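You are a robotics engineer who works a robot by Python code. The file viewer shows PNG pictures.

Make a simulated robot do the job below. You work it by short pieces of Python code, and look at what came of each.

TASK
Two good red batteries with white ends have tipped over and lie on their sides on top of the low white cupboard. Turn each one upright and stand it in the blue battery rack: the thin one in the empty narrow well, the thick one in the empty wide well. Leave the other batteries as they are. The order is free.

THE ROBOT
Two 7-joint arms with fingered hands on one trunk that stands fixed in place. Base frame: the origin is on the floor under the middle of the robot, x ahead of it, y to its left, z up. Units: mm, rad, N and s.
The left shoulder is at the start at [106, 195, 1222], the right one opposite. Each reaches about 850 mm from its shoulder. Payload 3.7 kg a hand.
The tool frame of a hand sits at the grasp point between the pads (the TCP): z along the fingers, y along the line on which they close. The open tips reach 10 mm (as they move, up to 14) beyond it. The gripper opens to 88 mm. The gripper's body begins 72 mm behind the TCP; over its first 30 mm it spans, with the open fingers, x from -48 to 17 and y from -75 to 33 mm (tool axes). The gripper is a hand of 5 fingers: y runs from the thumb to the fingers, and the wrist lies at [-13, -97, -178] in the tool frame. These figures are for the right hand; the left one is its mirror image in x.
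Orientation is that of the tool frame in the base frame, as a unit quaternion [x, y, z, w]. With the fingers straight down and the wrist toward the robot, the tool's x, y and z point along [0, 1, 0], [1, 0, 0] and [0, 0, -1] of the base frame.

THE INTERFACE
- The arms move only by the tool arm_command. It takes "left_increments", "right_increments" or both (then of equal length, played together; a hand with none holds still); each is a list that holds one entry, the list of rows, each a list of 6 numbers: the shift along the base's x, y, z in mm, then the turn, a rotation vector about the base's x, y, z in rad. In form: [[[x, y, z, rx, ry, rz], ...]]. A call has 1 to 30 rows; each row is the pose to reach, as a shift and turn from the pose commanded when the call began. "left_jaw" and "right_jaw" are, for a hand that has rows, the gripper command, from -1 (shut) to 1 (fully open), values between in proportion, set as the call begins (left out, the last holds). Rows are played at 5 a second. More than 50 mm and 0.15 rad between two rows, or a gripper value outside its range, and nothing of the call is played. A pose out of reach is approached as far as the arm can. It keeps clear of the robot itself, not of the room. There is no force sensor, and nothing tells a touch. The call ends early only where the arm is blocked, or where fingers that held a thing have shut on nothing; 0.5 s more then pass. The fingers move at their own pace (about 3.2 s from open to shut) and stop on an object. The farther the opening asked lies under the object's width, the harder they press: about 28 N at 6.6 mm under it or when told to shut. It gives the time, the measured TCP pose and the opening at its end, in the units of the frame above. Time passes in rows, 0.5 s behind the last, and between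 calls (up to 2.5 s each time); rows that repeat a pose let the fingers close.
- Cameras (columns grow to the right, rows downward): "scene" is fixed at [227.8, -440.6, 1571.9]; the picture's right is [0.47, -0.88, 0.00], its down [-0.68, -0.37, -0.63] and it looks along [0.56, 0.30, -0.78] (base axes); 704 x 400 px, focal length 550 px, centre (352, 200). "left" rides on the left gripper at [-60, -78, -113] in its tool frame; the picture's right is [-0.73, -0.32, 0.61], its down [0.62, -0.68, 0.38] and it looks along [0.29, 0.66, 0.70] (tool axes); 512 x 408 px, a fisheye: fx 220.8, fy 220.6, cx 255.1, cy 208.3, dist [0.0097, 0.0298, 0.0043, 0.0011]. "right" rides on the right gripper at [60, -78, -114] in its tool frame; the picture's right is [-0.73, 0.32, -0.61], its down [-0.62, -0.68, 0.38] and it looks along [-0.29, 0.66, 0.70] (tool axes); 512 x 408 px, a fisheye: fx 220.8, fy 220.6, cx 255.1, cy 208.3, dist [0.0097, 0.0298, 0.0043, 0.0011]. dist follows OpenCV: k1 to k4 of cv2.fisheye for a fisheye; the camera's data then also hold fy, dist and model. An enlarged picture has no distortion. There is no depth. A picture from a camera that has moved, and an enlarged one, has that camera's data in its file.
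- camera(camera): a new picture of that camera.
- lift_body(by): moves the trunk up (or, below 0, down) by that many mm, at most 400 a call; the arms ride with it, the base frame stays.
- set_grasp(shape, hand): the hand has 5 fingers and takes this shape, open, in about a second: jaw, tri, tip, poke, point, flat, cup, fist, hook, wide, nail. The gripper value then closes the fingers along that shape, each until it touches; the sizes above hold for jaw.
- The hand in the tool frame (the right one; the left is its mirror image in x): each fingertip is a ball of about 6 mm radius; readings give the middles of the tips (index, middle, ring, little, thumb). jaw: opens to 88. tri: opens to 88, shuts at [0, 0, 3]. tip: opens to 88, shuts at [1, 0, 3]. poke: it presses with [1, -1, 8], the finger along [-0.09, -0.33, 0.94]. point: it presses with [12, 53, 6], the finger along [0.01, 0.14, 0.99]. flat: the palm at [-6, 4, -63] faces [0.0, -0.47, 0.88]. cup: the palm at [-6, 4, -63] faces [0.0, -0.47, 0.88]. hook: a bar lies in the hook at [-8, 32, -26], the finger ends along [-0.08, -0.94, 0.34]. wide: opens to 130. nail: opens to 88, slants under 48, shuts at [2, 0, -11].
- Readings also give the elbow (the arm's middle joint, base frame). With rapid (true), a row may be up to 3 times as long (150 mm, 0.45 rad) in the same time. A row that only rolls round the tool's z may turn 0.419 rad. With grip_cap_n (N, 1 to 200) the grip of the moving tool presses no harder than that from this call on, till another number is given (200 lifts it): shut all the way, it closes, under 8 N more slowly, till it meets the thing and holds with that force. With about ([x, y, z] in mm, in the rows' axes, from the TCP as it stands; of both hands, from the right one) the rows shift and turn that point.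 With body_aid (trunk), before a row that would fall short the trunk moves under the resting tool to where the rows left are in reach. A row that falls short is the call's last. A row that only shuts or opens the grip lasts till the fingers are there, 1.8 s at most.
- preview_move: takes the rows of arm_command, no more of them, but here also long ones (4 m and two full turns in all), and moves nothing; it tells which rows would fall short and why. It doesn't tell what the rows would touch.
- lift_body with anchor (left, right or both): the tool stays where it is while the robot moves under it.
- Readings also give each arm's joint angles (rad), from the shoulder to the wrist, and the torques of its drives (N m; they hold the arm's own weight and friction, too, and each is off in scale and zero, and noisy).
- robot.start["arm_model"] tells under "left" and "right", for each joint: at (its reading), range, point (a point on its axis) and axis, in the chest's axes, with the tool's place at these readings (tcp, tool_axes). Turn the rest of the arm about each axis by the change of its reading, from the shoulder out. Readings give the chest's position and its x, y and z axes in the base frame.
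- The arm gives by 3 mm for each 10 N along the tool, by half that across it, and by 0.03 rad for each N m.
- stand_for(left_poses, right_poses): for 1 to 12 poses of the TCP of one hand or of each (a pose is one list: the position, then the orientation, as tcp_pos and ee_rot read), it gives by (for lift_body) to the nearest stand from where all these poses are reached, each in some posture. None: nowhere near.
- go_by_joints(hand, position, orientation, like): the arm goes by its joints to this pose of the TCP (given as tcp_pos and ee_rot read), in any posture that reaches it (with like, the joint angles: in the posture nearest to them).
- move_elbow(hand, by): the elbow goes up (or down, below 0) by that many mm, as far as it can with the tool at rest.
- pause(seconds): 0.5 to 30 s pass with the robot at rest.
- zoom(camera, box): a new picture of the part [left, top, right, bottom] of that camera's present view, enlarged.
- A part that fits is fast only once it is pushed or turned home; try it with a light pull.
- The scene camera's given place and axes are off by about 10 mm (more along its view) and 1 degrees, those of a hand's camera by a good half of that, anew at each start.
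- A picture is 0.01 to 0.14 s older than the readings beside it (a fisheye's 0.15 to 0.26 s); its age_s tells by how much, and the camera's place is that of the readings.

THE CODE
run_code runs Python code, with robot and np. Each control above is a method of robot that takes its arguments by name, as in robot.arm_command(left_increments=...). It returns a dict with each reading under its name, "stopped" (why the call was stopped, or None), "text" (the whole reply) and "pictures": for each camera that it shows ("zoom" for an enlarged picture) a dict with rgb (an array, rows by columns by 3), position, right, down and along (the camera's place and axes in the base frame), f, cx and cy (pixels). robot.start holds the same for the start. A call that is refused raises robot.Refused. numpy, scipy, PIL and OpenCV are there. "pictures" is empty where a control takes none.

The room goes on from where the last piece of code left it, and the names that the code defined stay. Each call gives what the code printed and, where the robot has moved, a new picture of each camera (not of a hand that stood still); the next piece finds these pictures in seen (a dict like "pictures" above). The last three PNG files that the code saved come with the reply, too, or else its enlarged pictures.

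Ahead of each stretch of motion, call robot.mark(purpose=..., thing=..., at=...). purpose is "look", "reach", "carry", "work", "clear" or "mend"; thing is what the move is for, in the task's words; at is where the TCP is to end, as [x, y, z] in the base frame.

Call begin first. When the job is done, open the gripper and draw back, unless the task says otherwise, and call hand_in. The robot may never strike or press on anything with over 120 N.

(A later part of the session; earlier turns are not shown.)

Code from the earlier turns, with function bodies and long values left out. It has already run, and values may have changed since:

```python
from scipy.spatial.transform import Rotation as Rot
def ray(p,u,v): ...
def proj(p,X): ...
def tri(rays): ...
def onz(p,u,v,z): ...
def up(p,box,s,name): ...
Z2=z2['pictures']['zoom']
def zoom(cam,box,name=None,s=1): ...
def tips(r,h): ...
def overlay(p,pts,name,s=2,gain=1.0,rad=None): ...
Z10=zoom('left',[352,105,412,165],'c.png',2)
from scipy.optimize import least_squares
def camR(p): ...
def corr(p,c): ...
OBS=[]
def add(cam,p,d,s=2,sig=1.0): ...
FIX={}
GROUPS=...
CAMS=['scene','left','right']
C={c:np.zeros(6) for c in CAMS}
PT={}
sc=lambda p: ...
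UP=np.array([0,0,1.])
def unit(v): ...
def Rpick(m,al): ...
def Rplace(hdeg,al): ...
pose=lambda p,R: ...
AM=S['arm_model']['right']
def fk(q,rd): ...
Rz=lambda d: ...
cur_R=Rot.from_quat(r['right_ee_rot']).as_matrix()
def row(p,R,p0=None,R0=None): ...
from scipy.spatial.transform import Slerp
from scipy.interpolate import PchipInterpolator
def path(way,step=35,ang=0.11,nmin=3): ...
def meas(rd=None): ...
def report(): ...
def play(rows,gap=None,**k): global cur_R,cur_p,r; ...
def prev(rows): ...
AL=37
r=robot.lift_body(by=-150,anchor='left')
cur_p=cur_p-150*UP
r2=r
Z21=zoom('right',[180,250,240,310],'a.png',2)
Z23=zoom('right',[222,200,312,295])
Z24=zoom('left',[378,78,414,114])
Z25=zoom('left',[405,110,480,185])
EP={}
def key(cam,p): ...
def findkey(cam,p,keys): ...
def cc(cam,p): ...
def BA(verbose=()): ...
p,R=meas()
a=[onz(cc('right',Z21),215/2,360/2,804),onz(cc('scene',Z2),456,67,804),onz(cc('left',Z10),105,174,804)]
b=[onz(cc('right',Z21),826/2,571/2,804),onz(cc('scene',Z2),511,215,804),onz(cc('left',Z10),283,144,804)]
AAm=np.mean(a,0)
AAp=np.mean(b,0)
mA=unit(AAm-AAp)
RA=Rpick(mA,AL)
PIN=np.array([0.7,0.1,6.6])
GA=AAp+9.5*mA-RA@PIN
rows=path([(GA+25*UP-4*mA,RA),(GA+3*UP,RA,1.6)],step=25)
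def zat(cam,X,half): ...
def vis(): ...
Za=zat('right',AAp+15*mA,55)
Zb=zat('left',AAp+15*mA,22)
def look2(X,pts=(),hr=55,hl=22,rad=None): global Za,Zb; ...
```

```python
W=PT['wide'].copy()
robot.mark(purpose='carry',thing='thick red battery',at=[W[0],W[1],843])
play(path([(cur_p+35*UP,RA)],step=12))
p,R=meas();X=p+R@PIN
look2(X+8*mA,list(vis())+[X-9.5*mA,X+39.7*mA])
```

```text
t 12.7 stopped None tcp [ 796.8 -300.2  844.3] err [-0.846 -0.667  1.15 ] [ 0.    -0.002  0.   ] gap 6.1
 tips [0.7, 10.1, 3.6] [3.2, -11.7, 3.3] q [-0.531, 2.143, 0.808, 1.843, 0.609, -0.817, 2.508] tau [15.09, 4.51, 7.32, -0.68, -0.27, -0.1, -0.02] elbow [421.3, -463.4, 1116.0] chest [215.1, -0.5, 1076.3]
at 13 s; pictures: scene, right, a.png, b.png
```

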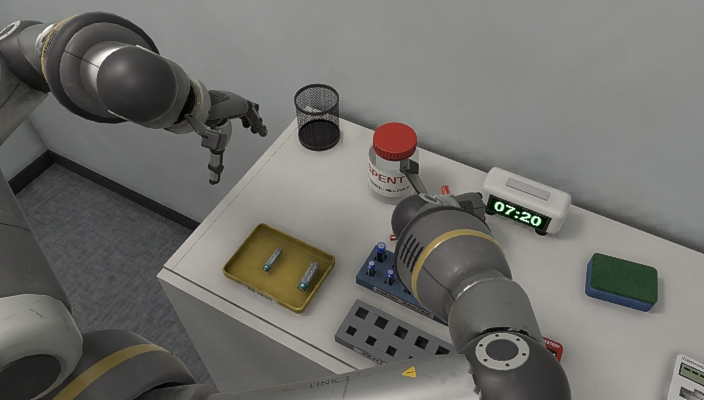

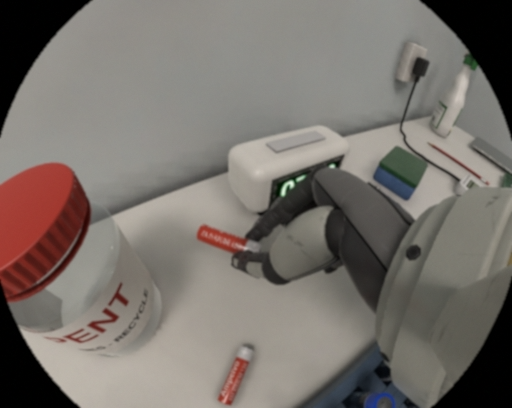

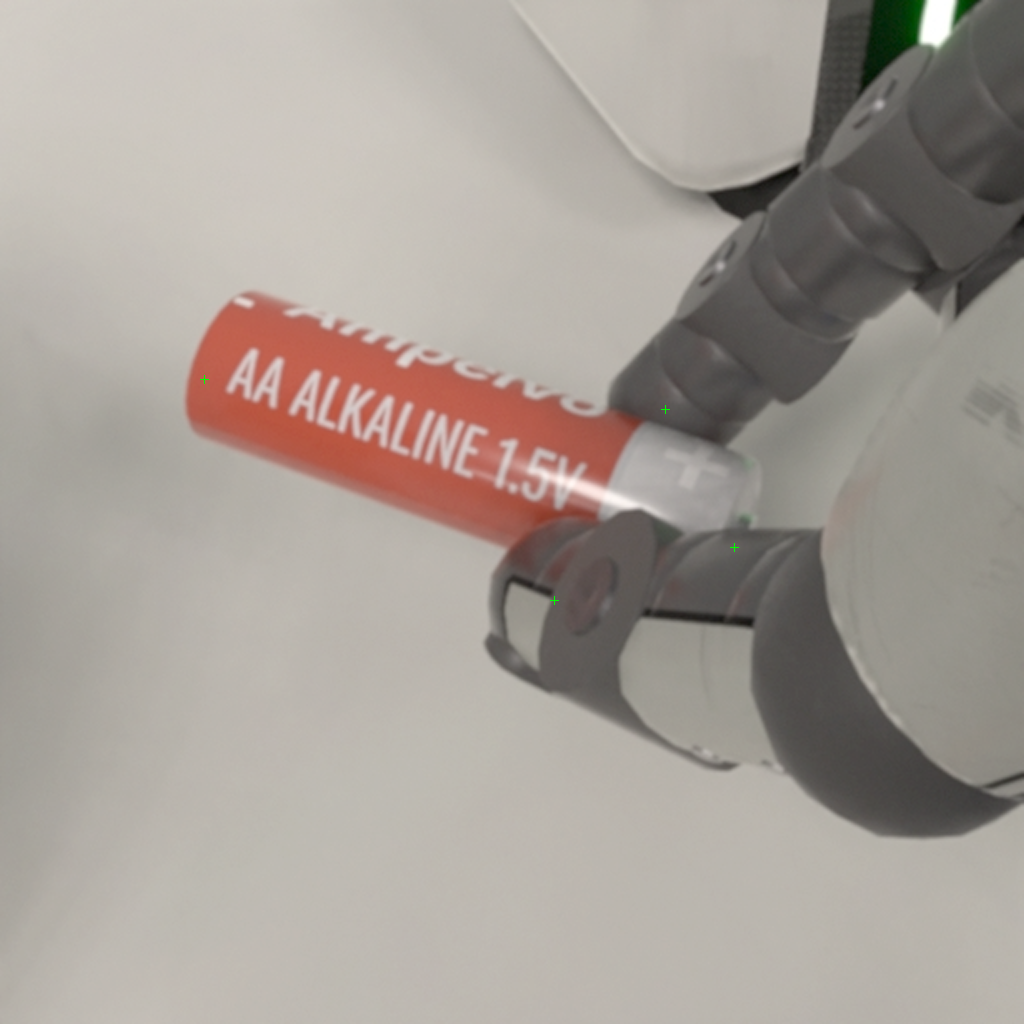

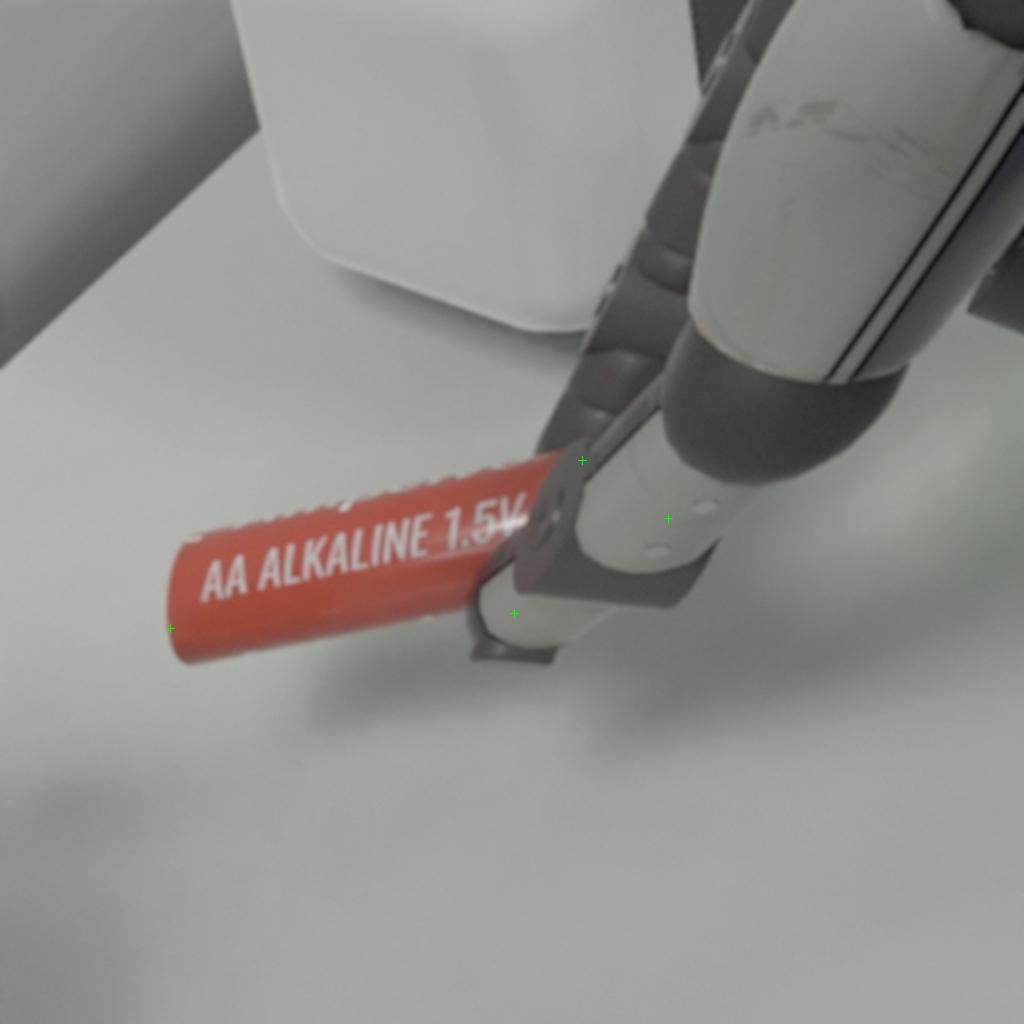

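```python
p,R=meas()
for nm,a,b in [('DIP',(721,265),(609,292)),('PIP',(880,103),(719,70)),('IP',(592,596),(549,518)),('m',(226,364),(192,598))]:
    X,e=tri([ray(cc('right',Za),a[0]/2,a[1]/2),ray(cc('left',Zb),(b[0]-20)/2,(b[1]+24)/2)]);print(nm,R.T@(X-p),e)
def seg(a,ra,b,rb,n=5): return [(np.array(a)*(1-t)+np.array(b)*t,ra*(1-t)+rb*t) for t in np.linspace(0,1,n)]
def hand(g=14):
    o=(g-14)/2;H=[]
    H+=[('idx',)+s for s in seg((.7,12+o,6.6),5.5,(2,20+.8*o,-9),8)+seg((2,20+.8*o,-9),8,(5,28+.5*o,-31),9)+seg((5,28+.5*o,-31),9,(8,25,-72),12)]
    H+=[('thumb',)+s for s in seg((.7,-13-o,6.5),7.5,(0,-22-.8*o,-12),10)+seg((0,-22-.8*o,-12),10,(0,-28-.5*o,-42),12)+seg((0,-28-.5*o,-42),12,(3,-20,-80),15)]
    H+=[('curl',np.array(c),8) for c in [(-7,-3,-38),(-21,-6,-46),(-31,-8,-52),(-7,10,-30),(-22,8,-38),(-33,5,-44),(-8,32,-38),(-24,30,-42),(-37,22,-48)]]
    H+=[('palm',np.array(c),16) for c in [(-33,10,-80),(-33,-20,-95)]]
    H+=[('flange',np.array((-13,-49,-114)),36),('flange',np.array((-13,-67,-138)),38),('wrist',np.array((-13,-97,-178)),50),('cam',np.array((64,-88,-124)),19)]
    return H
def cyl(X,c,rad,top): 
    d=np.hypot(X[0]-c[0],X[1]-c[1])-rad;h=X[2]-top;return np.hypot(max(d,0),max(h,0))+min(max(d,h),0)
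def box(X,lo,hi):
    d=np.maximum(np.array(lo)-X,X-np.array(hi));return np.linalg.norm(np.maximum(d,0))+min(d.max(),0)
OB={k:(lambda X,k=k:cyl(X,PT[k],7.2 if k[0]=='A' else 5.3,PT[k][2])) for k in 'A1 A2 A3 A4 a1 a2 a3 a4'.split()}
OB.update(jar=lambda X:cyl(X,(822,-180),43,921),clock=lambda X:box(X,(842,-462,0),(918,-335,862)),rack=lambda X:box(X,(618,-383,0),(686,-218,817)),grey=lambda X:box(X,(517,-403,0),(586,-238,817)),tester=lambda X:box(X,(545,-540,0),(662,-440,826)))
def clear(p,R,g=14,n=4):
    d={}
    for nm,c,rad in hand(g):
        X=p+R@c
        for k,f in OB.items(): d[nm,k]=min(d.get((nm,k),1e9),f(X)-rad)
    return [(round(float(v),1),)+k for k,v in sorted(d.items(),key=lambda a:a[1])[:n]]
for h in (180,195,205,215,225,240):
    R=Rplace(h,AL);print(h,clear(np.array([W[0],W[1],800.6+39.5])-R@PIN,R,22))
RP=Rplace(220,AL);PA=np.array([W[0],W[1],800.6+39.5])-RP@PIN
sl=Slerp([0,1],Rot.from_matrix([RA,RP]))
rows=path([(np.array([780,-312,885.]),sl(.12).as_matrix()),(np.array([690,-360,900.]),sl(.85).as_matrix()),(PA+36*UP,RP)],ang=.12)
prev(rows)
def check(rows,g=14):
    for w in rows: print((cur_p+w[:3]).round(),clear(cur_p+w[:3],Rot.from_rotvec(w[3:]).as_matrix()@cur_R,g,2))
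check(rows)
```

```text
DIP [ 7.488 18.472 -3.771] [0.7, 0.7]
PIP [ 10.558  22.856 -25.53 ] [0.7, 0.7]
IP [  9.201 -18.046  -9.689] [0.5, 0.5]
m [31.27   4.363 33.783] [0.4, 0.4]
180 [(0.5, 'idx', 'A4'), (1.7, 'idx', 'a4'), (15.7, 'thumb', 'rack'), (17.6, 'idx', 'rack')]
195 [(3.2, 'idx', 'a4'), (4.7, 'idx', 'A4'), (15.7, 'thumb', 'rack'), (17.6, 'idx', 'rack')]
205 [(6.0, 'idx', 'a4'), (6.6, 'idx', 'A4'), (15.7, 'thumb', 'rack'), (17.6, 'idx', 'rack')]
215 [(8.8, 'idx', 'A4'), (9.4, 'idx', 'a4'), (15.7, 'thumb', 'rack'), (17.6, 'idx', 'rack')]
225 [(11.4, 'idx', 'A4'), (13.1, 'idx', 'a4'), (15.7, 'thumb', 'rack'), (17.6, 'idx', 'rack')]
240 [(15.5, 'idx', 'A4'), (15.7, 'thumb', 'rack'), (17.6, 'idx', 'rack'), (18.6, 'idx', 'a4')]
29 right hand would fall short: row 25, 26, 27, 28, 29 (row 25: joint 5, 7 at its end (1 is at the shoulder); short by 4.0 mm and 0.105 rad; another posture of the arm reaches the last pose; with body_aid the robot looks for a place from which the rows are in reach)
right fingertips at the last pose, as now bent (base frame): [[660.0, -359.0, 878.0], [639.0, -392.0, 916.0], [644.0, -392.0, 930.0], [645.0, -390.0, 941.0], [672.0, -377.0, 877.0]]
[ 796. -301.  847.] [(30.8, 'idx', 'clock'), (41.8, 'curl', 'clock')]
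[ 792. -304.  859.] [(35.4, 'idx', 'clock'), (50.4, 'curl', 'clock')]
[ 787. -308.  875.] [(43.6, 'idx', 'clock'), (63.0, 'curl', 'clock')]
[ 781. -311.  884.] [(51.1, 'idx', 'clock'), (68.7, 'thumb', 'clock')]
[ 776. -314.  886.] [(56.4, 'idx', 'clock'), (68.0, 'curl', 'A4')]
[ 771. -317.  888.] [(61.8, 'idx', 'clock'), (64.4, 'curl', 'A4')]
[ 767. -320.  890.] [(60.6, 'curl', 'A4'), (67.2, 'idx', 'clock')]
[ 762. -323.  891.] [(57.8, 'curl', 'A4'), (72.0, 'curl', 'A3')]
[ 758. -326.  892.] [(55.9, 'curl', 'A4'), (71.4, 'curl', 'A3')]
[ 753. -328.  893.] [(55.0, 'curl', 'A4'), (70.1, 'curl', 'A3')]
[ 749. -331.  894.] [(55.1, 'curl', 'A4'), (69.5, 'curl', 'A3')]
[ 745. -333.  895.] [(54.3, 'curl', 'A4'), (65.7, 'idx', 'A4')]
[ 741. -336.  896.] [(53.4, 'curl', 'A4'), (61.2, 'idx', 'A4')]
[ 737. -338.  897.] [(53.2, 'curl', 'A4'), (56.9, 'idx', 'A4')]
[ 732. -341.  898.] [(53.1, 'idx', 'A4'), (53.8, 'curl', 'A4')]
[ 728. -343.  898.] [(49.6, 'idx', 'A4'), (53.6, 'curl', 'A4')]
[ 724. -345.  899.] [(46.6, 'idx', 'A4'), (53.2, 'curl', 'A4')]
[ 719. -347.  899.] [(44.1, 'idx', 'A4'), (53.5, 'curl', 'A4')]
[ 715. -349.  899.] [(42.1, 'idx', 'A4'), (54.4, 'curl', 'A4')]
[ 710. -352.  900.] [(40.8, 'idx', 'A4'), (55.8, 'curl', 'A4')]
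[ 705. -354.  900.] [(39.9, 'idx', 'A4'), (56.7, 'idx', 'A3')]
[ 700. -356.  900.] [(39.3, 'idx', 'A4'), (55.9, 'idx', 'A3')]
[ 695. -358.  900.] [(38.8, 'idx', 'A4'), (55.4, 'idx', 'A3')]
[ 690. -360.  900.] [(38.4, 'idx', 'A4'), (55.2, 'idx', 'a4')]
[ 684. -362.  898.] [(36.6, 'idx', 'A4'), (51.6, 'thumb', 'A4')]
[ 677. -364.  893.] [(32.6, 'idx', 'A4'), (46.1, 'thumb', 'A4')]
[ 671. -366.  887.] [(28.2, 'idx', 'A4'), (40.5, 'thumb', 'A4')]
[ 666. -368.  882.] [(25.5, 'idx', 'A4'), (37.2, 'thumb', 'A4')]
[ 664. -368.  881.] [(24.9, 'idx', 'A4'), (35.9, 'idx', 'a4')]
at 13 s; pictures: scene
```

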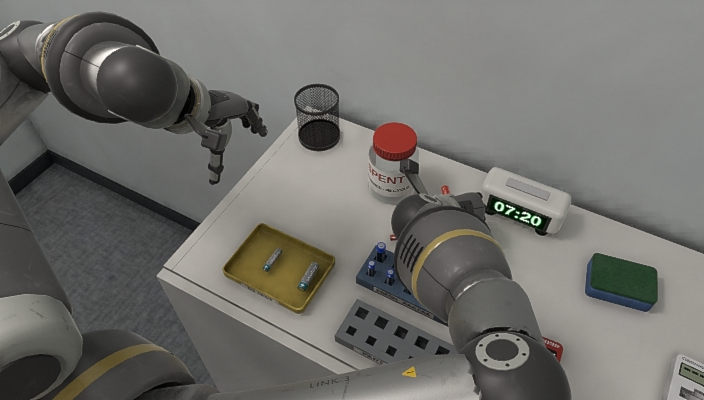

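```python
LIM=np.array(AM['range'])
def ik(p,R,q0,w=(1,1,1,1,.3,.3,.3),k=2.):
    w=np.array(w)
    def f(q):
        a,b,_=fk(q,r);return np.concatenate([a-p,200*Rot.from_matrix(b@R.T).as_rotvec(),k*w*(q-q0)])
    s=least_squares(f,np.clip(q0,LIM[:,0]+.01,LIM[:,1]-.01),bounds=(LIM[:,0],LIM[:,1]));return s.x,np.linalg.norm(s.fun[:6])
q0=np.array(r['right_joint angles']);print(fk(q0,r)[0],meas()[0])
q=q0.copy()
for w in rows[::2]:
    q,e=ik(cur_p+w[:3],Rot.from_rotvec(w[3:]).as_matrix()@cur_R,q);print(q.round(2),round(e,1))
for h in (200,210,220):
  R=Rplace(h,AL)
  for w in ([0.6,1.5,1],[3.,-1.5,-2],[-2.5,-1.5,2.9]):
    q,e=ik(PA+36*UP,R,np.concatenate([q0[:4],w]));print(h,q.round(2),round(e,1),fk(q,r)[2][3].round())
```

```text
[ 797.333 -300.922  845.317] [ 796.8 -300.2  844.3]
[-0.52  2.14  0.81  1.84  0.65 -0.83  2.5 ] 0.0
[-0.45  2.12  0.85  1.85  0.92 -0.92  2.44] 0.0
[-0.41  2.12  0.88  1.82  1.15 -1.01  2.46] 0.0
[-0.4   2.12  0.89  1.77  1.34 -1.08  2.49] 0.0
[-0.39  2.12  0.91  1.71  1.53 -1.14  2.54] 0.0
[-0.38  2.12  0.91  1.64  1.71 -1.2   2.59] 0.0
[-0.39  2.12  0.91  1.57  1.87 -1.26  2.65] 0.0
[-0.39  2.11  0.91  1.5   2.03 -1.31  2.72] 0.0
[-0.41  2.09  0.9   1.45  2.18 -1.35  2.8 ] 0.0
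[-0.42  2.06  0.89  1.4   2.32 -1.38  2.89] 0.0
[-0.43  2.03  0.88  1.38  2.45 -1.4   2.99] 0.0
[-0.28  2.05  0.59  1.37  2.72 -1.34  3.  ] 0.0
[-0.25  2.01  0.5   1.37  2.86 -1.33  3.  ] 15.8
[-0.38  1.87  0.64  1.39  2.86 -1.32  3.  ] 45.9
[-0.49  1.8   0.75  1.41  2.86 -1.31  3.  ] 60.5
200 [-0.43  1.6   0.89  1.71 -0.49  0.91  0.55] 0.0 [ 270. -527. 1063.]
200 [-0.43  1.6   0.89  1.71  2.65 -0.91 -2.59] 0.0 [ 270. -527. 1063.]
200 [ 0.18  2.09 -0.2   1.71 -2.75 -0.88  3.  ] 0.0 [ 332. -487. 1193.]
210 [-0.43  1.7   0.84  1.58 -0.38  1.1   0.38] 0.0 [ 297. -523. 1076.]
210 [-0.44  1.7   0.85  1.58  2.76 -1.1  -2.76] 0.0 [ 297. -523. 1075.]
210 [ 0.05  2.1  -0.09  1.58 -2.85 -1.08  3.  ] 0.0 [ 352. -484. 1183.]
220 [-0.45  1.81  0.8   1.45 -0.3   1.28  0.22] 0.0 [ 329. -514. 1088.]
220 [-0.47  1.8   0.82  1.45  2.84 -1.28 -2.91] 0.0 [ 328. -514. 1087.]
220 [-0.09  2.17 -0.01  1.45 -2.86 -1.28  2.93] 0.0 [ 381. -471. 1179.]
at 13 s; pictures: none, as the robot has not moved
```

```python
def jpath(vias,p1,R1,qhint,n=26):
    q0=np.array(r['right_joint angles']);q0,_=ik(cur_p,cur_R,q0);q1,e=ik(p1,R1,np.array(qhint));print('q1',q1.round(2),round(e,2))
    v=np.minimum(1,np.minimum(np.arange(n)+.7,n-np.arange(n)-.3)/2.5);t=np.cumsum(v)/v.sum()
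    pp=PchipInterpolator([0]+[a for a,_ in vias]+[1],[cur_p]+[b for _,b in vias]+[p1])(t);out=[]
    for s,p in zip(t,pp):
        qn=q0*(1-s)+q1*s
        x=least_squares(lambda x:np.concatenate([fk(np.r_[x,qn[4:]],r)[0]-p,2*(x-qn[:4])]),qn[:4]).x
        out.append((p,Rot.from_matrix(fk(np.r_[x,qn[4:]],r)[1]).as_matrix()))
    out[-1]=(p1,R1);seq=[(cur_p,cur_R)]+out
    print('max step',max(np.linalg.norm(a[0]-b[0]) for a,b in zip(seq,out)),max(Rot.from_matrix(a[1]@b[1].T).magnitude() for a,b in zip(seq,out)))
    return [row(*o) for o in out]
RP=Rplace(214,AL);PA=np.array([W[0],W[1],800.6+39.5])-RP@PIN
rows=jpath([(.15,np.array([778,-312,882.])),(.7,np.array([690,-362,900.]))],PA+34*UP,RP,[-0.44,1.85,0.7,1.52,-0.3,1.19,0.30],n=28)
prev(rows);check(rows[::2])
```

```text
q1 [-0.38  1.75  0.73  1.53 -0.32  1.16  0.29] 0.0
max step 13.512268215213082 0.1399168941569662
28 every row is in reach
right fingertips at the last pose, as now bent (base frame): [[660.0, -358.0, 876.0], [636.0, -389.0, 914.0], [641.0, -389.0, 928.0], [643.0, -388.0, 939.0], [671.0, -378.0, 875.0]]
[ 796. -300.  847.] [(30.3, 'idx', 'clock'), (40.3, 'curl', 'clock')]
[ 788. -306.  867.] [(38.6, 'idx', 'clock'), (52.0, 'curl', 'clock')]
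[ 778. -312.  882.] [(51.9, 'idx', 'clock'), (67.6, 'curl', 'clock')]
[ 766. -320.  887.] [(63.1, 'idx', 'clock'), (64.5, 'thumb', 'A4')]
[ 753. -328.  891.] [(55.7, 'thumb', 'A4'), (61.7, 'thumb', 'A3')]
[ 739. -336.  894.] [(47.9, 'thumb', 'A4'), (59.1, 'thumb', 'A3')]
[ 725. -345.  897.] [(43.8, 'thumb', 'A4'), (59.9, 'thumb', 'A3')]
[ 712. -352.  899.] [(42.9, 'thumb', 'A4'), (61.2, 'thumb', 'A3')]
[ 701. -358.  900.] [(42.6, 'thumb', 'A4'), (57.8, 'idx', 'A4')]
[ 691. -362.  900.] [(43.8, 'thumb', 'A4'), (52.4, 'idx', 'A4')]
[ 683. -364.  898.] [(44.5, 'thumb', 'A4'), (46.6, 'idx', 'A4')]
[ 675. -366.  894.] [(38.9, 'idx', 'A4'), (43.3, 'thumb', 'A4')]
[ 669. -367.  887.] [(30.2, 'idx', 'A4'), (40.4, 'thumb', 'A4')]
[ 664. -368.  880.] [(23.6, 'idx', 'A4'), (35.3, 'idx', 'a4')]
at 13 s; pictures: scene
```

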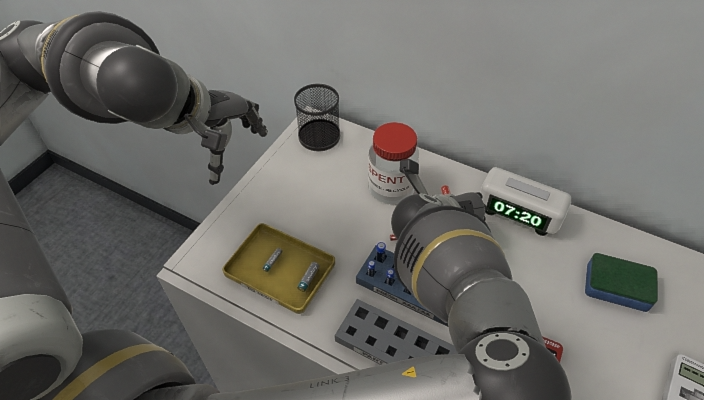

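```python
def held(rows,end,rad):
    return min(f(cur_p+w[:3]+Rot.from_rotvec(w[3:]).as_matrix()@cur_R@end)-rad for w in rows for f in OB.values())
c=held(rows,np.array([31.3,3,33]),7.2);print(c)
if c>8:
    robot.mark(purpose='carry',thing='thick red battery',at=PA.tolist())
    play(rows)
    p,R=meas();X=p+R@PIN
    look2(X-25*UP,[X-39.5*UP,X+9.5*UP]+list(PT.values()),hr=70,hl=22)
    Zc=zat('scene',X-25*UP,35);overlay(cc('scene',Zc),[X-39.5*UP,X+9.5*UP]+list(PT.values()),'c.png',gain=1.4)
```

```text
3.1655524938891775
at 13 s; pictures: none, as the robot has not moved
```

```python
rows=jpath([(.15,np.array([778,-314,882.])),(.7,np.array([690,-373,906.]))],PA+34*UP,RP,[-0.44,1.85,0.7,1.52,-0.3,1.19,0.30],n=28)
c=held(rows,np.array([31.3,3,33]),7.2);print(c)
if c>8 and prev(rows):
    robot.mark(purpose='carry',thing='thick red battery',at=PA.tolist())
    play(rows)
    p,R=meas();X=p+R@PIN
    look2(X-25*UP,[X-39.5*UP,X+9.5*UP]+list(PT.values()),hr=70,hl=22)
    Zc=zat('scene',X-25*UP,35);overlay(cc('scene',Zc),[X-39.5*UP,X+9.5*UP]+list(PT.values()),'c.png',gain=1.4)
```

```text
q1 [-0.38  1.75  0.73  1.53 -0.32  1.16  0.29] 0.0
max step 13.449181069098207 0.14411042550676126
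9.573836781338787
28 every row is in reach
right fingertips at the last pose, as now bent (base frame): [[660.0, -358.0, 876.0], [636.0, -389.0, 914.0], [641.0, -389.0, 928.0], [643.0, -388.0, 939.0], [671.0, -378.0, 875.0]]
t 16.1 stopped stopped in row 14 (right hand): the held thing left the tool; the commanded pose is now the measured one tcp [ 719.3 -362.1  902.6] err [55.535  5.693 23.969] [ 0.938  0.831 -1.203] gap 0.0
 tips [1.9, 3.6, 4.4] [0.1, -5.1, 4.1] q [-0.56, 1.604, 0.955, 1.85, 0.047, 0.166, 1.508] tau [9.15, 7.52, 7.73, 0.28, 0.02, -0.02, 0.01] elbow [269.8, -526.1, 1057.0] chest [215.1, -0.5, 1076.4]
t: 16.1
left_tcp_pos: [593.9, -55.0, 1032.3]
left_ee_rot: [0.707, 0.708, 0.0, -0.001]
left_finger_gap: 87.5
left_shape: jaw
left_fingertips: [[-5.3, 49.8, 1.9], [8.9, 50.1, 3.3], [23.5, 50.3, -0.2], [35.9, 47.8, -16.1], [-0.3, -49.8, 1.2]]
left_joint angles: [2.323, 0.22, -1.175, 2.039, 1.161, -2.016, 1.614]
left_joint torques: [16.44, -1.2, 7.09, -0.65, -0.45, 0.09, 0.17]
left_elbow: [557.3, 241.8, 1102.4]
right_tcp_pos: [719.3, -362.1, 902.6]
right_ee_rot: [0.507, 0.793, 0.307, 0.14]
right_finger_gap: 0.0
right_shape: tip
right_fingertips: [[1.9, 3.6, 4.4], [-6.8, -4.2, -40.1], [-20.4, -6.3, -46.7], [-30.9, -6.7, -52.0], [0.1, -5.1, 4.1]]
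right_joint angles: [-0.56, 1.604, 0.955, 1.85, 0.047, 0.166, 1.508]
right_joint torques: [9.15, 7.52, 7.73, 0.28, 0.02, -0.02, 0.01]
right_elbow: [269.8, -526.1, 1057.0]
right joints allow a turn about the tool's z of: [2.967, -5.585]
trunk travel left (down, up): [-92.0, 324.0]
chest position: [215.1, -0.5, 1076.4]
chest axes: [[0.7876, -0.0001, -0.6162], [0.0, 1.0, 0.0], [0.6162, 0.0, 0.7876]]
stopped in row 14 (right hand): the held thing left the tool; the commanded pose is now the measured one
at 16 s; pictures: scene, right, a.png, b.png, c.png
```

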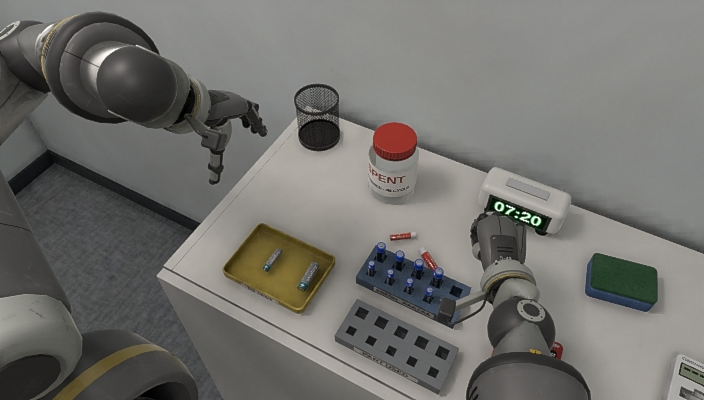

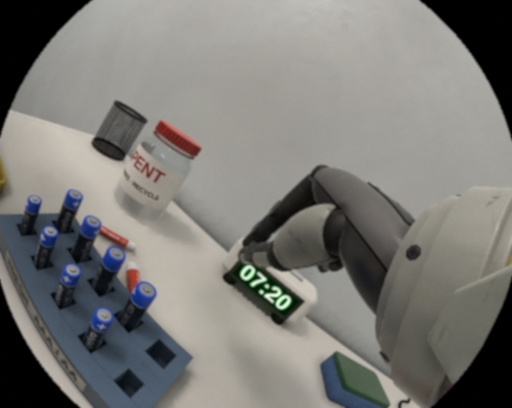

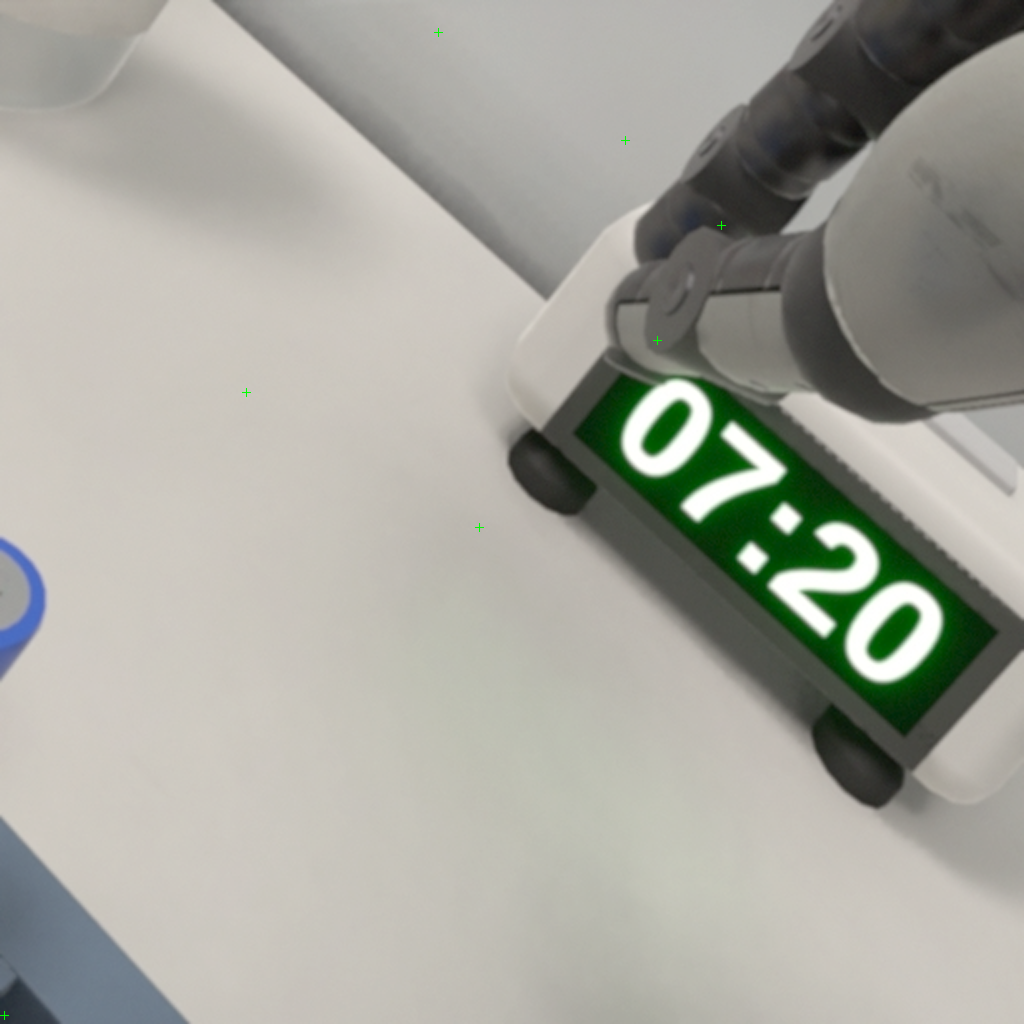

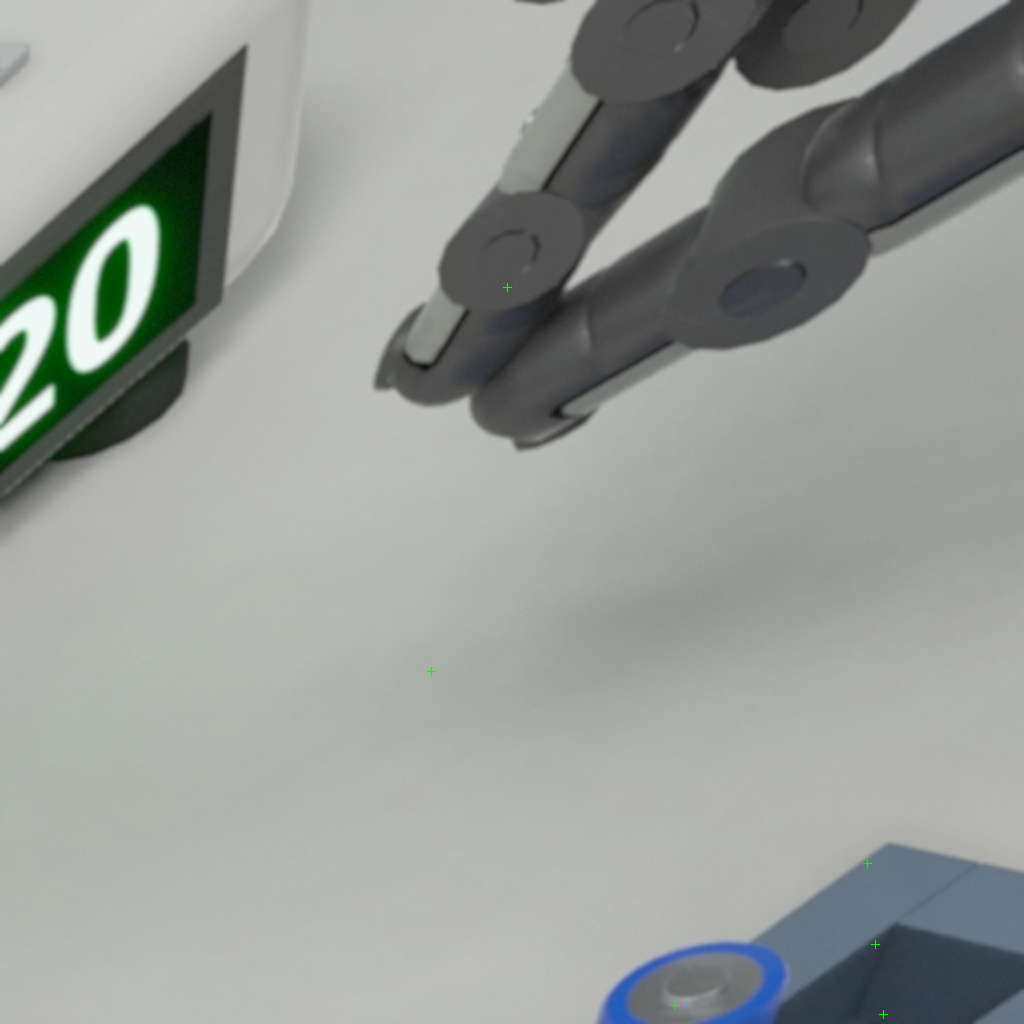

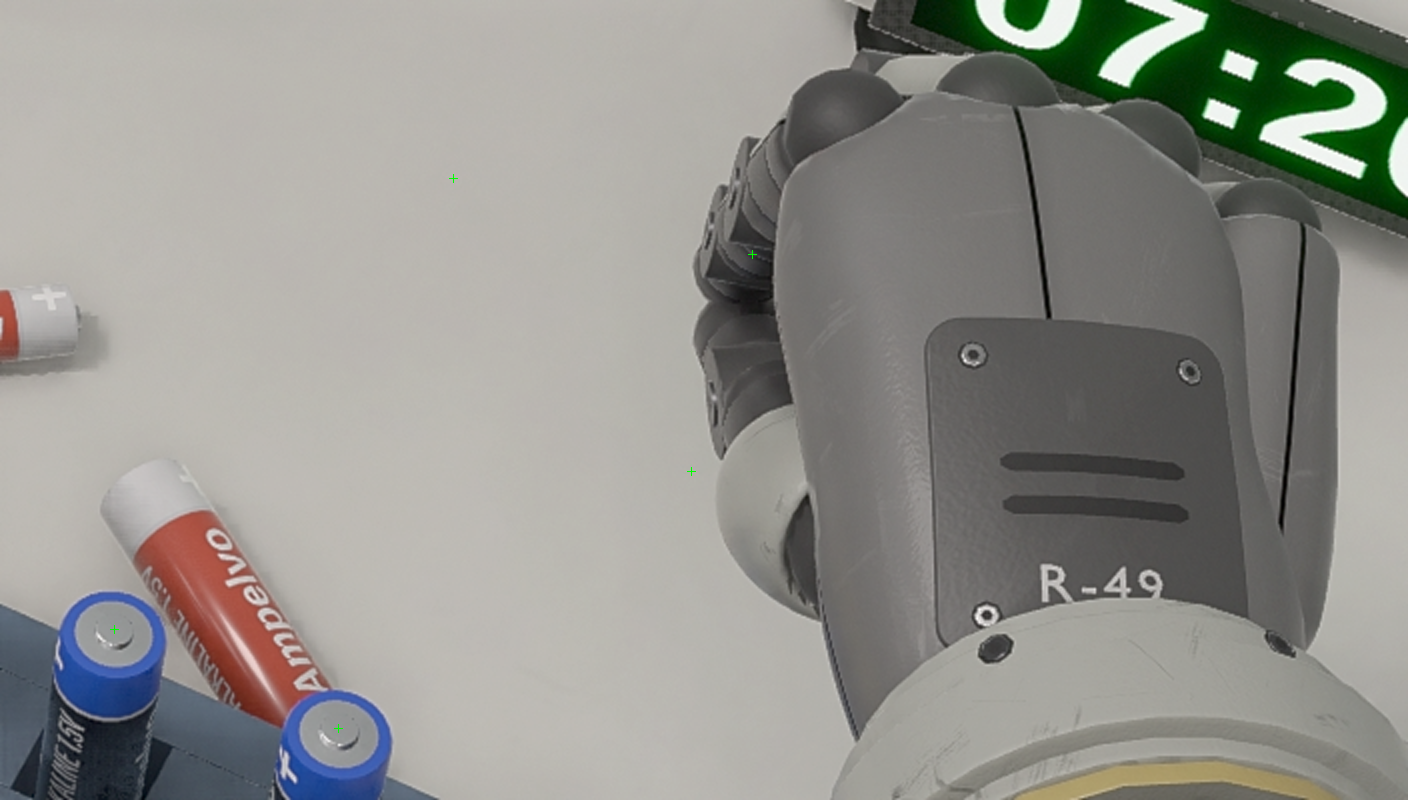

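```python
cur_p,cur_R=meas();r3=r
Zt_r,Zt_l,Zt_s=Za,Zb,Zc
Z30=zoom('scene',[375,222,480,312],'a.png',2)
Z31=zoom('left',[378,110,468,200],'b.png',2)
Z32=zoom('right',[60,230,200,400],'c.png',2)
print(Z31['f'],Z32['f'])
```

```text
609.1 250.5
at 16 s; pictures: a.png, b.png, c.png
```

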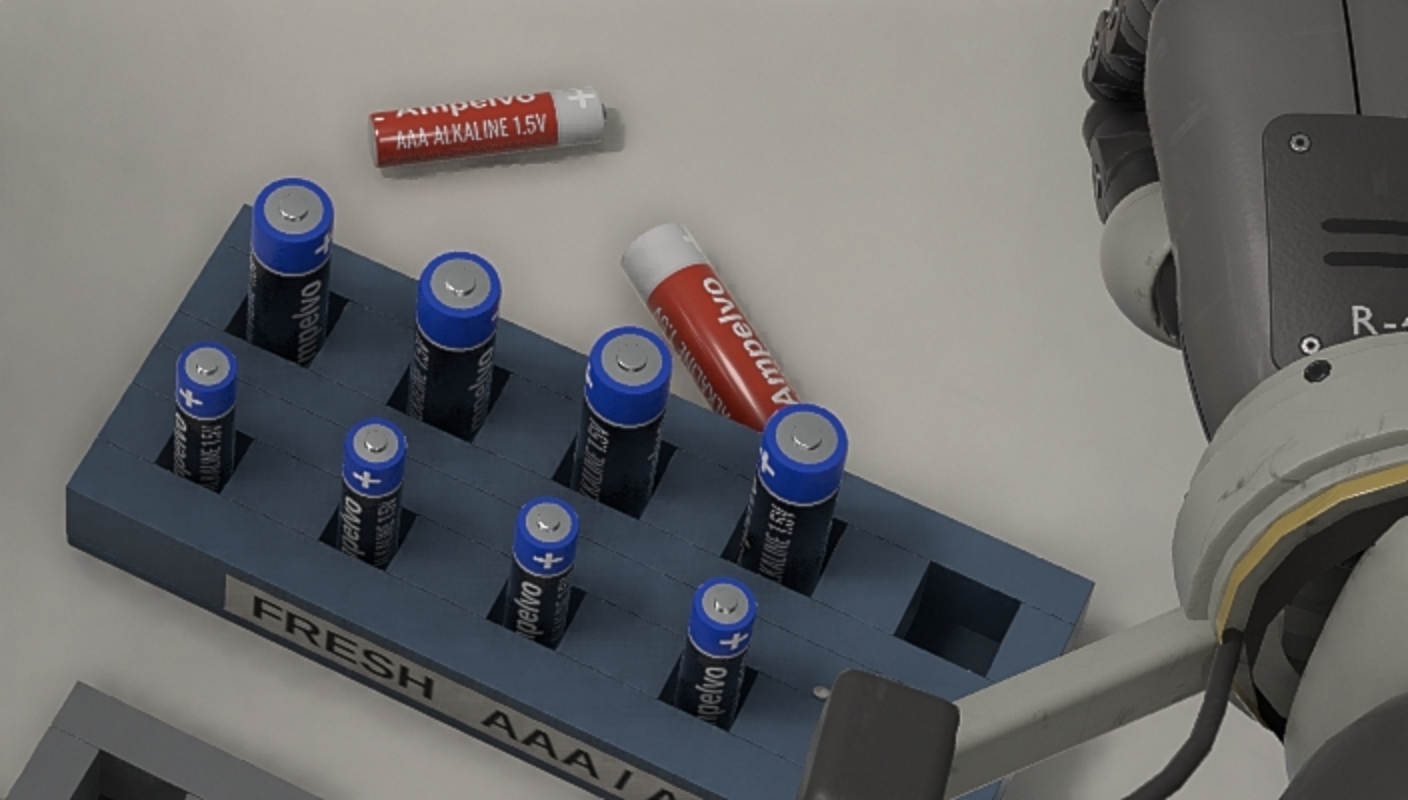

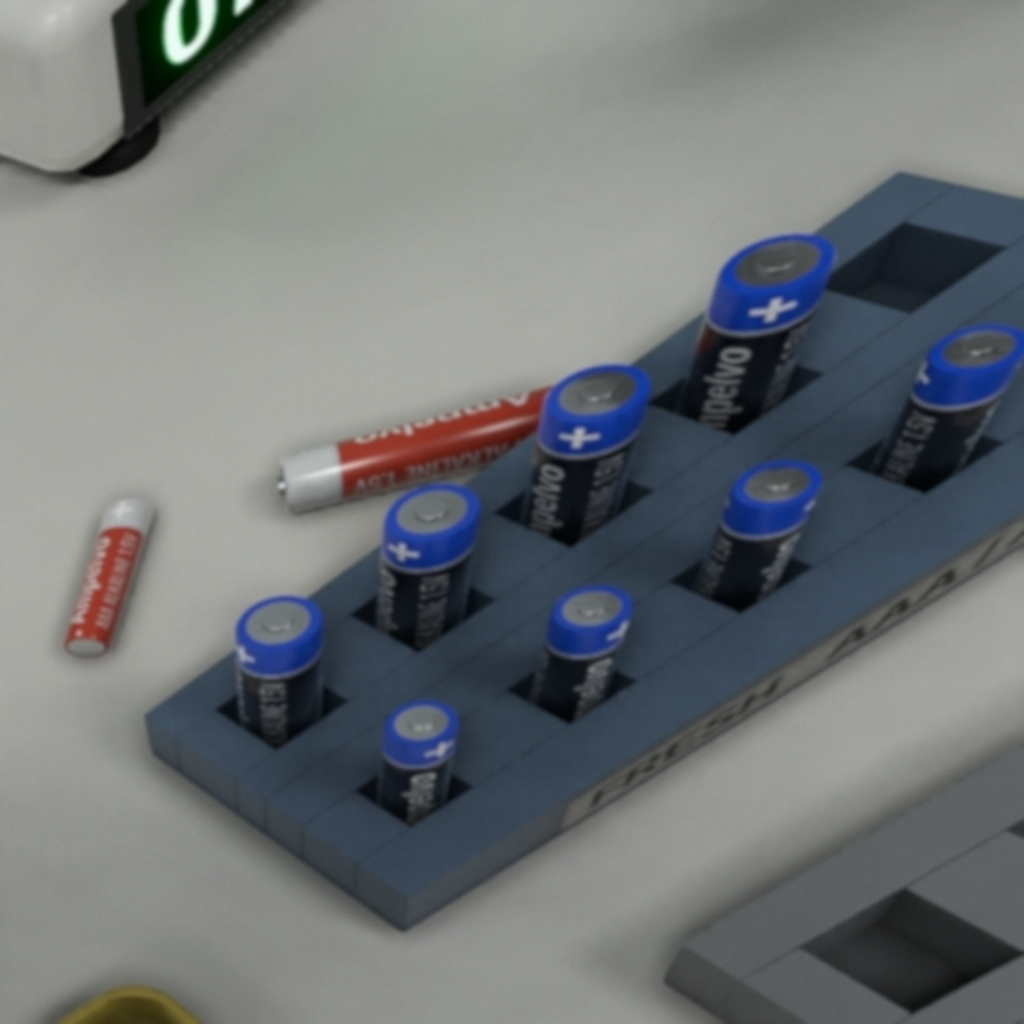

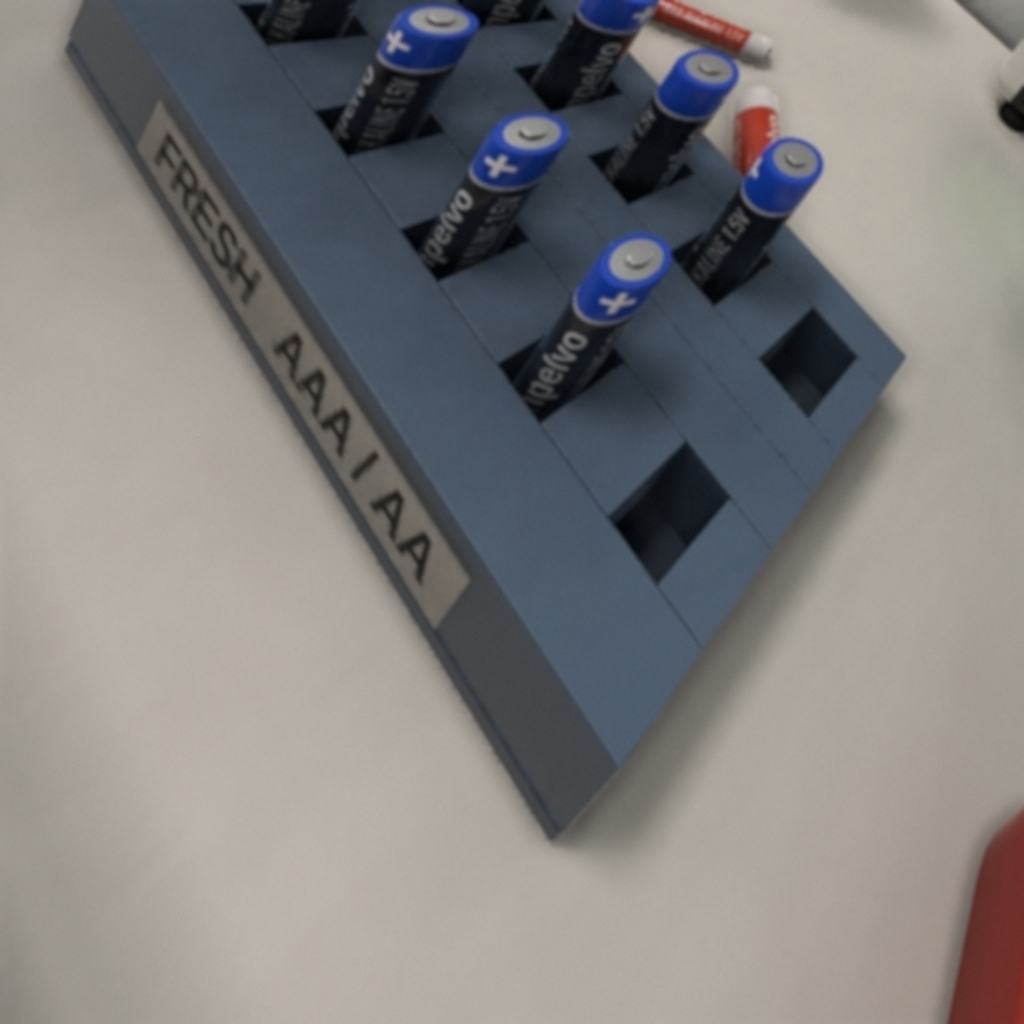

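```python
add('left',Z31,{'A1':(281,623),'A2':(433,510),'A3':(598,392),'A4':(778,263),'a1':(422,723),'a2':(593,609),'a3':(779,484),'a4':(982,347),'w2':(904,222),'w3':(1006,247),'w4':(912,313),'cBR':(900,171),'cBL':(145,717),'AAAm':(86,647),'gBL':(686,947),'Np':(281,487)})
add('right',Z32,{'A3':(710,66),'A4':(796,157),'a2':(440,16),'a3':(533,130),'a4':(638,256),'w1':(813,307),'w2':(857,356),'w3':(809,416),'w4':(761,360),'n1':(685,442),'n2':(729,497),'n3':(657,584),'n4':(612,520),'cBR':(906,357),'cFR':(620,768),'bFR':(554,839)})
add('scene',Z30,{'A1':(293,207),'A2':(460,283),'A3':(631,358),'A4':(805,437)})
# finger joints' side discs and tip ends
add('right',Zt_r,{'fD':(709,147),'fP':(822,24),'fI':(675,294)},sig=1.5)
add('left',Zt_l,{'fD':(509,255),'fP':(659,27),'fI':(762,288),'cBR':(889,842),'w2':(897,922),'A4':(694,982)},sig=2)
add('scene',Zt_s,{'fD':(709,231),'fP':(735,186),'fI':(713,402)},sig=1.5)
add('right',Zt_r,{'fi':(682,240),'ft':(668,315)},sig=4)
add('left',Zt_l,{'fi':(447,355),'ft':(531,386)},sig=4)
add('scene',Zt_s,{'fi':(733,266),'ft':(737,340)},sig=4)
OBS[:]=[o for o in OBS if o[2]!='Np']
BA(['AAp','AAAm','wide','narrow','A4','A1','a4','bFR','bFL','seam'])
p,R=meas()
for k in('fi','ft','fD','fP','fI'):print(k,R.T@(PT[k]-p))
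p,R=meas(r2)
for k in('ti','tt','tj'):print(k,R.T@(PT[k]-p))
for k,v in EP.items():print(k[0],v)
print(tri([ray(cc('left',Z31),288/2,486/2),ray(cc('scene',Z30),657/2,248/2),ray(cc('right',Z32),758/2,101/2)]))
print(tri([ray(cc('left',Z31),341/2,474/2),ray(cc('scene',Z30),681/2,289/2),ray(cc('right',Z32),757/2,120/2)]))
print(onz(cc('left',Z31),260,419/2,803.7),onz(cc('scene',Z30),760/2,415/2,803.7))
print(2*proj(cc('right',Z32),PT['gBR']),2*proj(cc('right',Z32),PT['gBL']))
```

```text
scene [-5.134  7.279 18.175 -0.001 -0.015 -0.003]
left [-0.082  0.795 11.196 -0.002  0.003  0.003]
right [ 1.314 -0.473 -9.012  0.001  0.002  0.001]
AAp [ 792.2 -303.1  806.2] [0.8 0.5 1. ]
AAAm [ 718.5 -229.1  804.4] [0.7 0.5 1. ]
wide [ 667.  -364.6  818.7] [0.7 0.4 0.9]
narrow [ 635.2 -364.5  818.7] [0.7 0.4 0.9]
A4 [ 667.3 -332.2  852.9] [0.6 0.4 0.8]
A1 [ 667.5 -236.5  853. ] [0.6 0.4 0.8]
a4 [ 635.4 -332.2  847. ] [0.6 0.4 0.8]
bFR [ 617.9 -382.1  799.4] [0.7 0.4 1.3]
bFL [ 618.1 -218.5  799.5] [0.9 0.6 1.3]
seam [498.   52.7 799.4] [0.9 1.2 1.3]
fi [1.934 5.227 7.512]
ft [ 0.139 -4.414  7.928]
fD [ 8.976  9.592 -5.77 ]
fP [ 11.864  16.165 -26.256]
fI [  7.938 -12.017 -10.468]
ti [ 1.575 19.284  5.607]
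tt [  1.107 -20.074   4.855]
tj [  8.642 -29.114 -14.144]
right [ 0.148 -0.251  0.485  0.001  0.001 -0.   ]
left [ 0.049 -0.212  0.113  0.001  0.001 -0.   ]
right [-0.332 -0.26   0.003  0.001 -0.002  0.   ]
right [ 0.145  0.199 -0.006 -0.     0.001  0.   ]
left [ 0.09  -0.119 -0.53   0.001  0.001 -0.001]
left [-0.14   0.339  0.453 -0.001 -0.002  0.002]
right [ 0.052  0.307 -0.511 -0.001 -0.    -0.   ]
(array([ 720.2  , -285.91 ,  806.055]), [0.5, 0.0, 0.5])
(array([ 713.728, -293.451,  806.496]), [0.6, 0.1, 0.5])
[ 698.046 -321.622  803.7  ] [ 697.762 -316.348  803.7  ]
[[ 202.565 1951.229]] [[-415.999   94.946]]
at 16 s; pictures: none, as the robot has not moved
```

```python
import os
fs=sorted(f for f in os.listdir('.') if f.endswith('.png'));print(fs)
```

```text
['a.png', 'b.png', 'c.png', 'd.png', 'e.png', 'f.png']
at 16 s; pictures: none, as the robot has not moved
```

```python
ZT=799.3;W=PT['wide'].copy();N=PT['narrow'].copy()
OB.update(rack=lambda X:box(X,(618,-382.5,0),(685.5,-218,819)),grey=lambda X:box(X,(517,-403,0),(586,-238,819)),tester=lambda X:box(X,(545,-540,0),(662,-440,828)))
# axis of the fallen battery from its outline
def edge_fit(edges,x0,rad,z):
    def f(x):
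        a=np.array([x[0],x0[1],z]);d=np.array([np.cos(x[1]),np.sin(x[1]),0]);out=[]
        for cam,p,pts in edges:
            for u,v in pts:
                o,e=ray(cc(cam,p),u/2,v/2);n=unit(np.cross(e,d));out.append(abs((a-o)@n)-rad)
        return out
    s=least_squares(f,[x0[0],x0[2]]);print(s.fun);return np.array([s.x[0],x0[1],z]),np.array([np.cos(s.x[1]),np.sin(s.x[1]),0])
AAp,mA=edge_fit([('scene',Z30,[(690,232),(711,266),(802,403),(624,271),(649,307),(668,338)]),('left',Z31,[(337,442),(550,387),(344,500),(292,512)])],(720.2,-285.9,np.radians(232)),7.1,ZT+7.1)
print(AAp,mA,AAp+49.3*mA)
FL=np.diag([-1.,-1,1]);PIN=np.array([0.4,-0.5,3.9])
AL=38
RA=Rpick(mA,AL)@FL;GA=AAp+11*mA-RA@PIN
print('grasp',GA,clear(GA,RA,25,6))
for hint in ([0,-1.4,1.5],[-1,-1.4,2.5],[1,-1.4,1],[2.5,1.4,-1],[-2.5,1.4,3]):
    q,e=ik(GA,RA,np.array([-.4,1.9,.8,1.9]+hint));print(q.round(2),round(e,1),fk(q,r)[2][3].round())
for h in (235,250,265,280):
    RP=Rplace(h,AL)@FL;PA=np.array([W[0],W[1],802.5+38.3])-RP@PIN
    print(h,clear(PA,RP,22),(PA+RP@[-13,-97,-178]).round())
    for hint in ([-1,-.5,2.8],[1,.5,2.5]):
        q,e=ik(PA,RP,np.array([-.4,1.9,.8,1.9]+hint));print('   ',q.round(2),round(e,1),fk(q,r)[2][3].round())
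```

```text
[-0.23  -0.363  0.069  0.024 -0.338 -0.259 -0.038 -0.178 -0.027 -0.122]
[ 719.757 -285.9    806.4  ] [-0.603 -0.798  0.   ] [ 690.051 -325.246  806.4  ]
grasp [ 714.785 -293.315  809.72 ] [(2.7, 'thumb', 'rack'), (13.9, 'thumb', 'A2'), (19.6, 'thumb', 'A3'), (23.0, 'thumb', 'A1'), (32.6, 'flange', 'A1'), (35.6, 'flange', 'jar')]
[-0.69  2.56  0.93  1.64  1.11 -1.7   1.52] 0.0 [ 520. -358. 1109.]
[-0.7   2.56  0.94  1.64  1.1  -1.7   1.51] 0.0 [ 519. -359. 1106.]
[-0.69  2.57  0.92  1.64  1.11 -1.69  1.52] 0.0 [ 520. -357. 1110.]
[-1.15  2.16  1.12  2.13  2.86  1.85 -1.66] 182.7 [ 429. -457. 1001.]
[-1.15  2.57  2.06  0.97 -2.44  1.84  3.  ] 221.0 [ 519. -355. 1006.]
235 [(9.8, 'thumb', 'A4'), (10.4, 'curl', 'tester'), (12.9, 'thumb', 'rack'), (13.2, 'thumb', 'a4')] [ 501. -433.  942.]
    [-0.52  1.46  0.82  2.07  0.61 -0.3   1.97] 0.0 [ 224. -529. 1039.]
    [-0.48  1.45  0.79  2.07  0.62 -0.31  1.95] 0.0 [ 224. -529. 1038.]
250 [(9.6, 'curl', 'tester'), (12.9, 'thumb', 'rack'), (14.1, 'thumb', 'A4'), (14.9, 'idx', 'rack')] [ 524. -474.  942.]
    [-1.15  1.53  1.39  1.87 -0.5   0.19  3.  ] 10.5 [ 244. -529. 1055.]
    [-1.15  1.53  1.39  1.87 -0.5   0.19  3.  ] 10.5 [ 244. -529. 1055.]
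265 [(12.9, 'thumb', 'rack'), (14.9, 'idx', 'rack'), (15.8, 'curl', 'tester'), (18.4, 'thumb', 'A4')] [ 558. -507.  942.]
    [-0.46  1.62  0.74  1.7  -0.4   0.5   2.83] 0.0 [ 273. -527. 1060.]
    [-0.44  1.62  0.72  1.7  -0.39  0.5   2.82] 0.0 [ 273. -527. 1060.]
280 [(12.9, 'thumb', 'rack'), (14.9, 'idx', 'rack'), (18.6, 'idx', 'A4'), (18.8, 'curl', 'tester')] [ 598. -531.  942.]
    [-0.53  1.78  0.72  1.49 -0.16  0.81  2.53] 0.0 [ 320. -517. 1076.]
    [-0.48  1.79  0.66  1.49 -0.13  0.81  2.51] 0.0 [ 322. -517. 1080.]
at 16 s; pictures: none, as the robot has not moved
```

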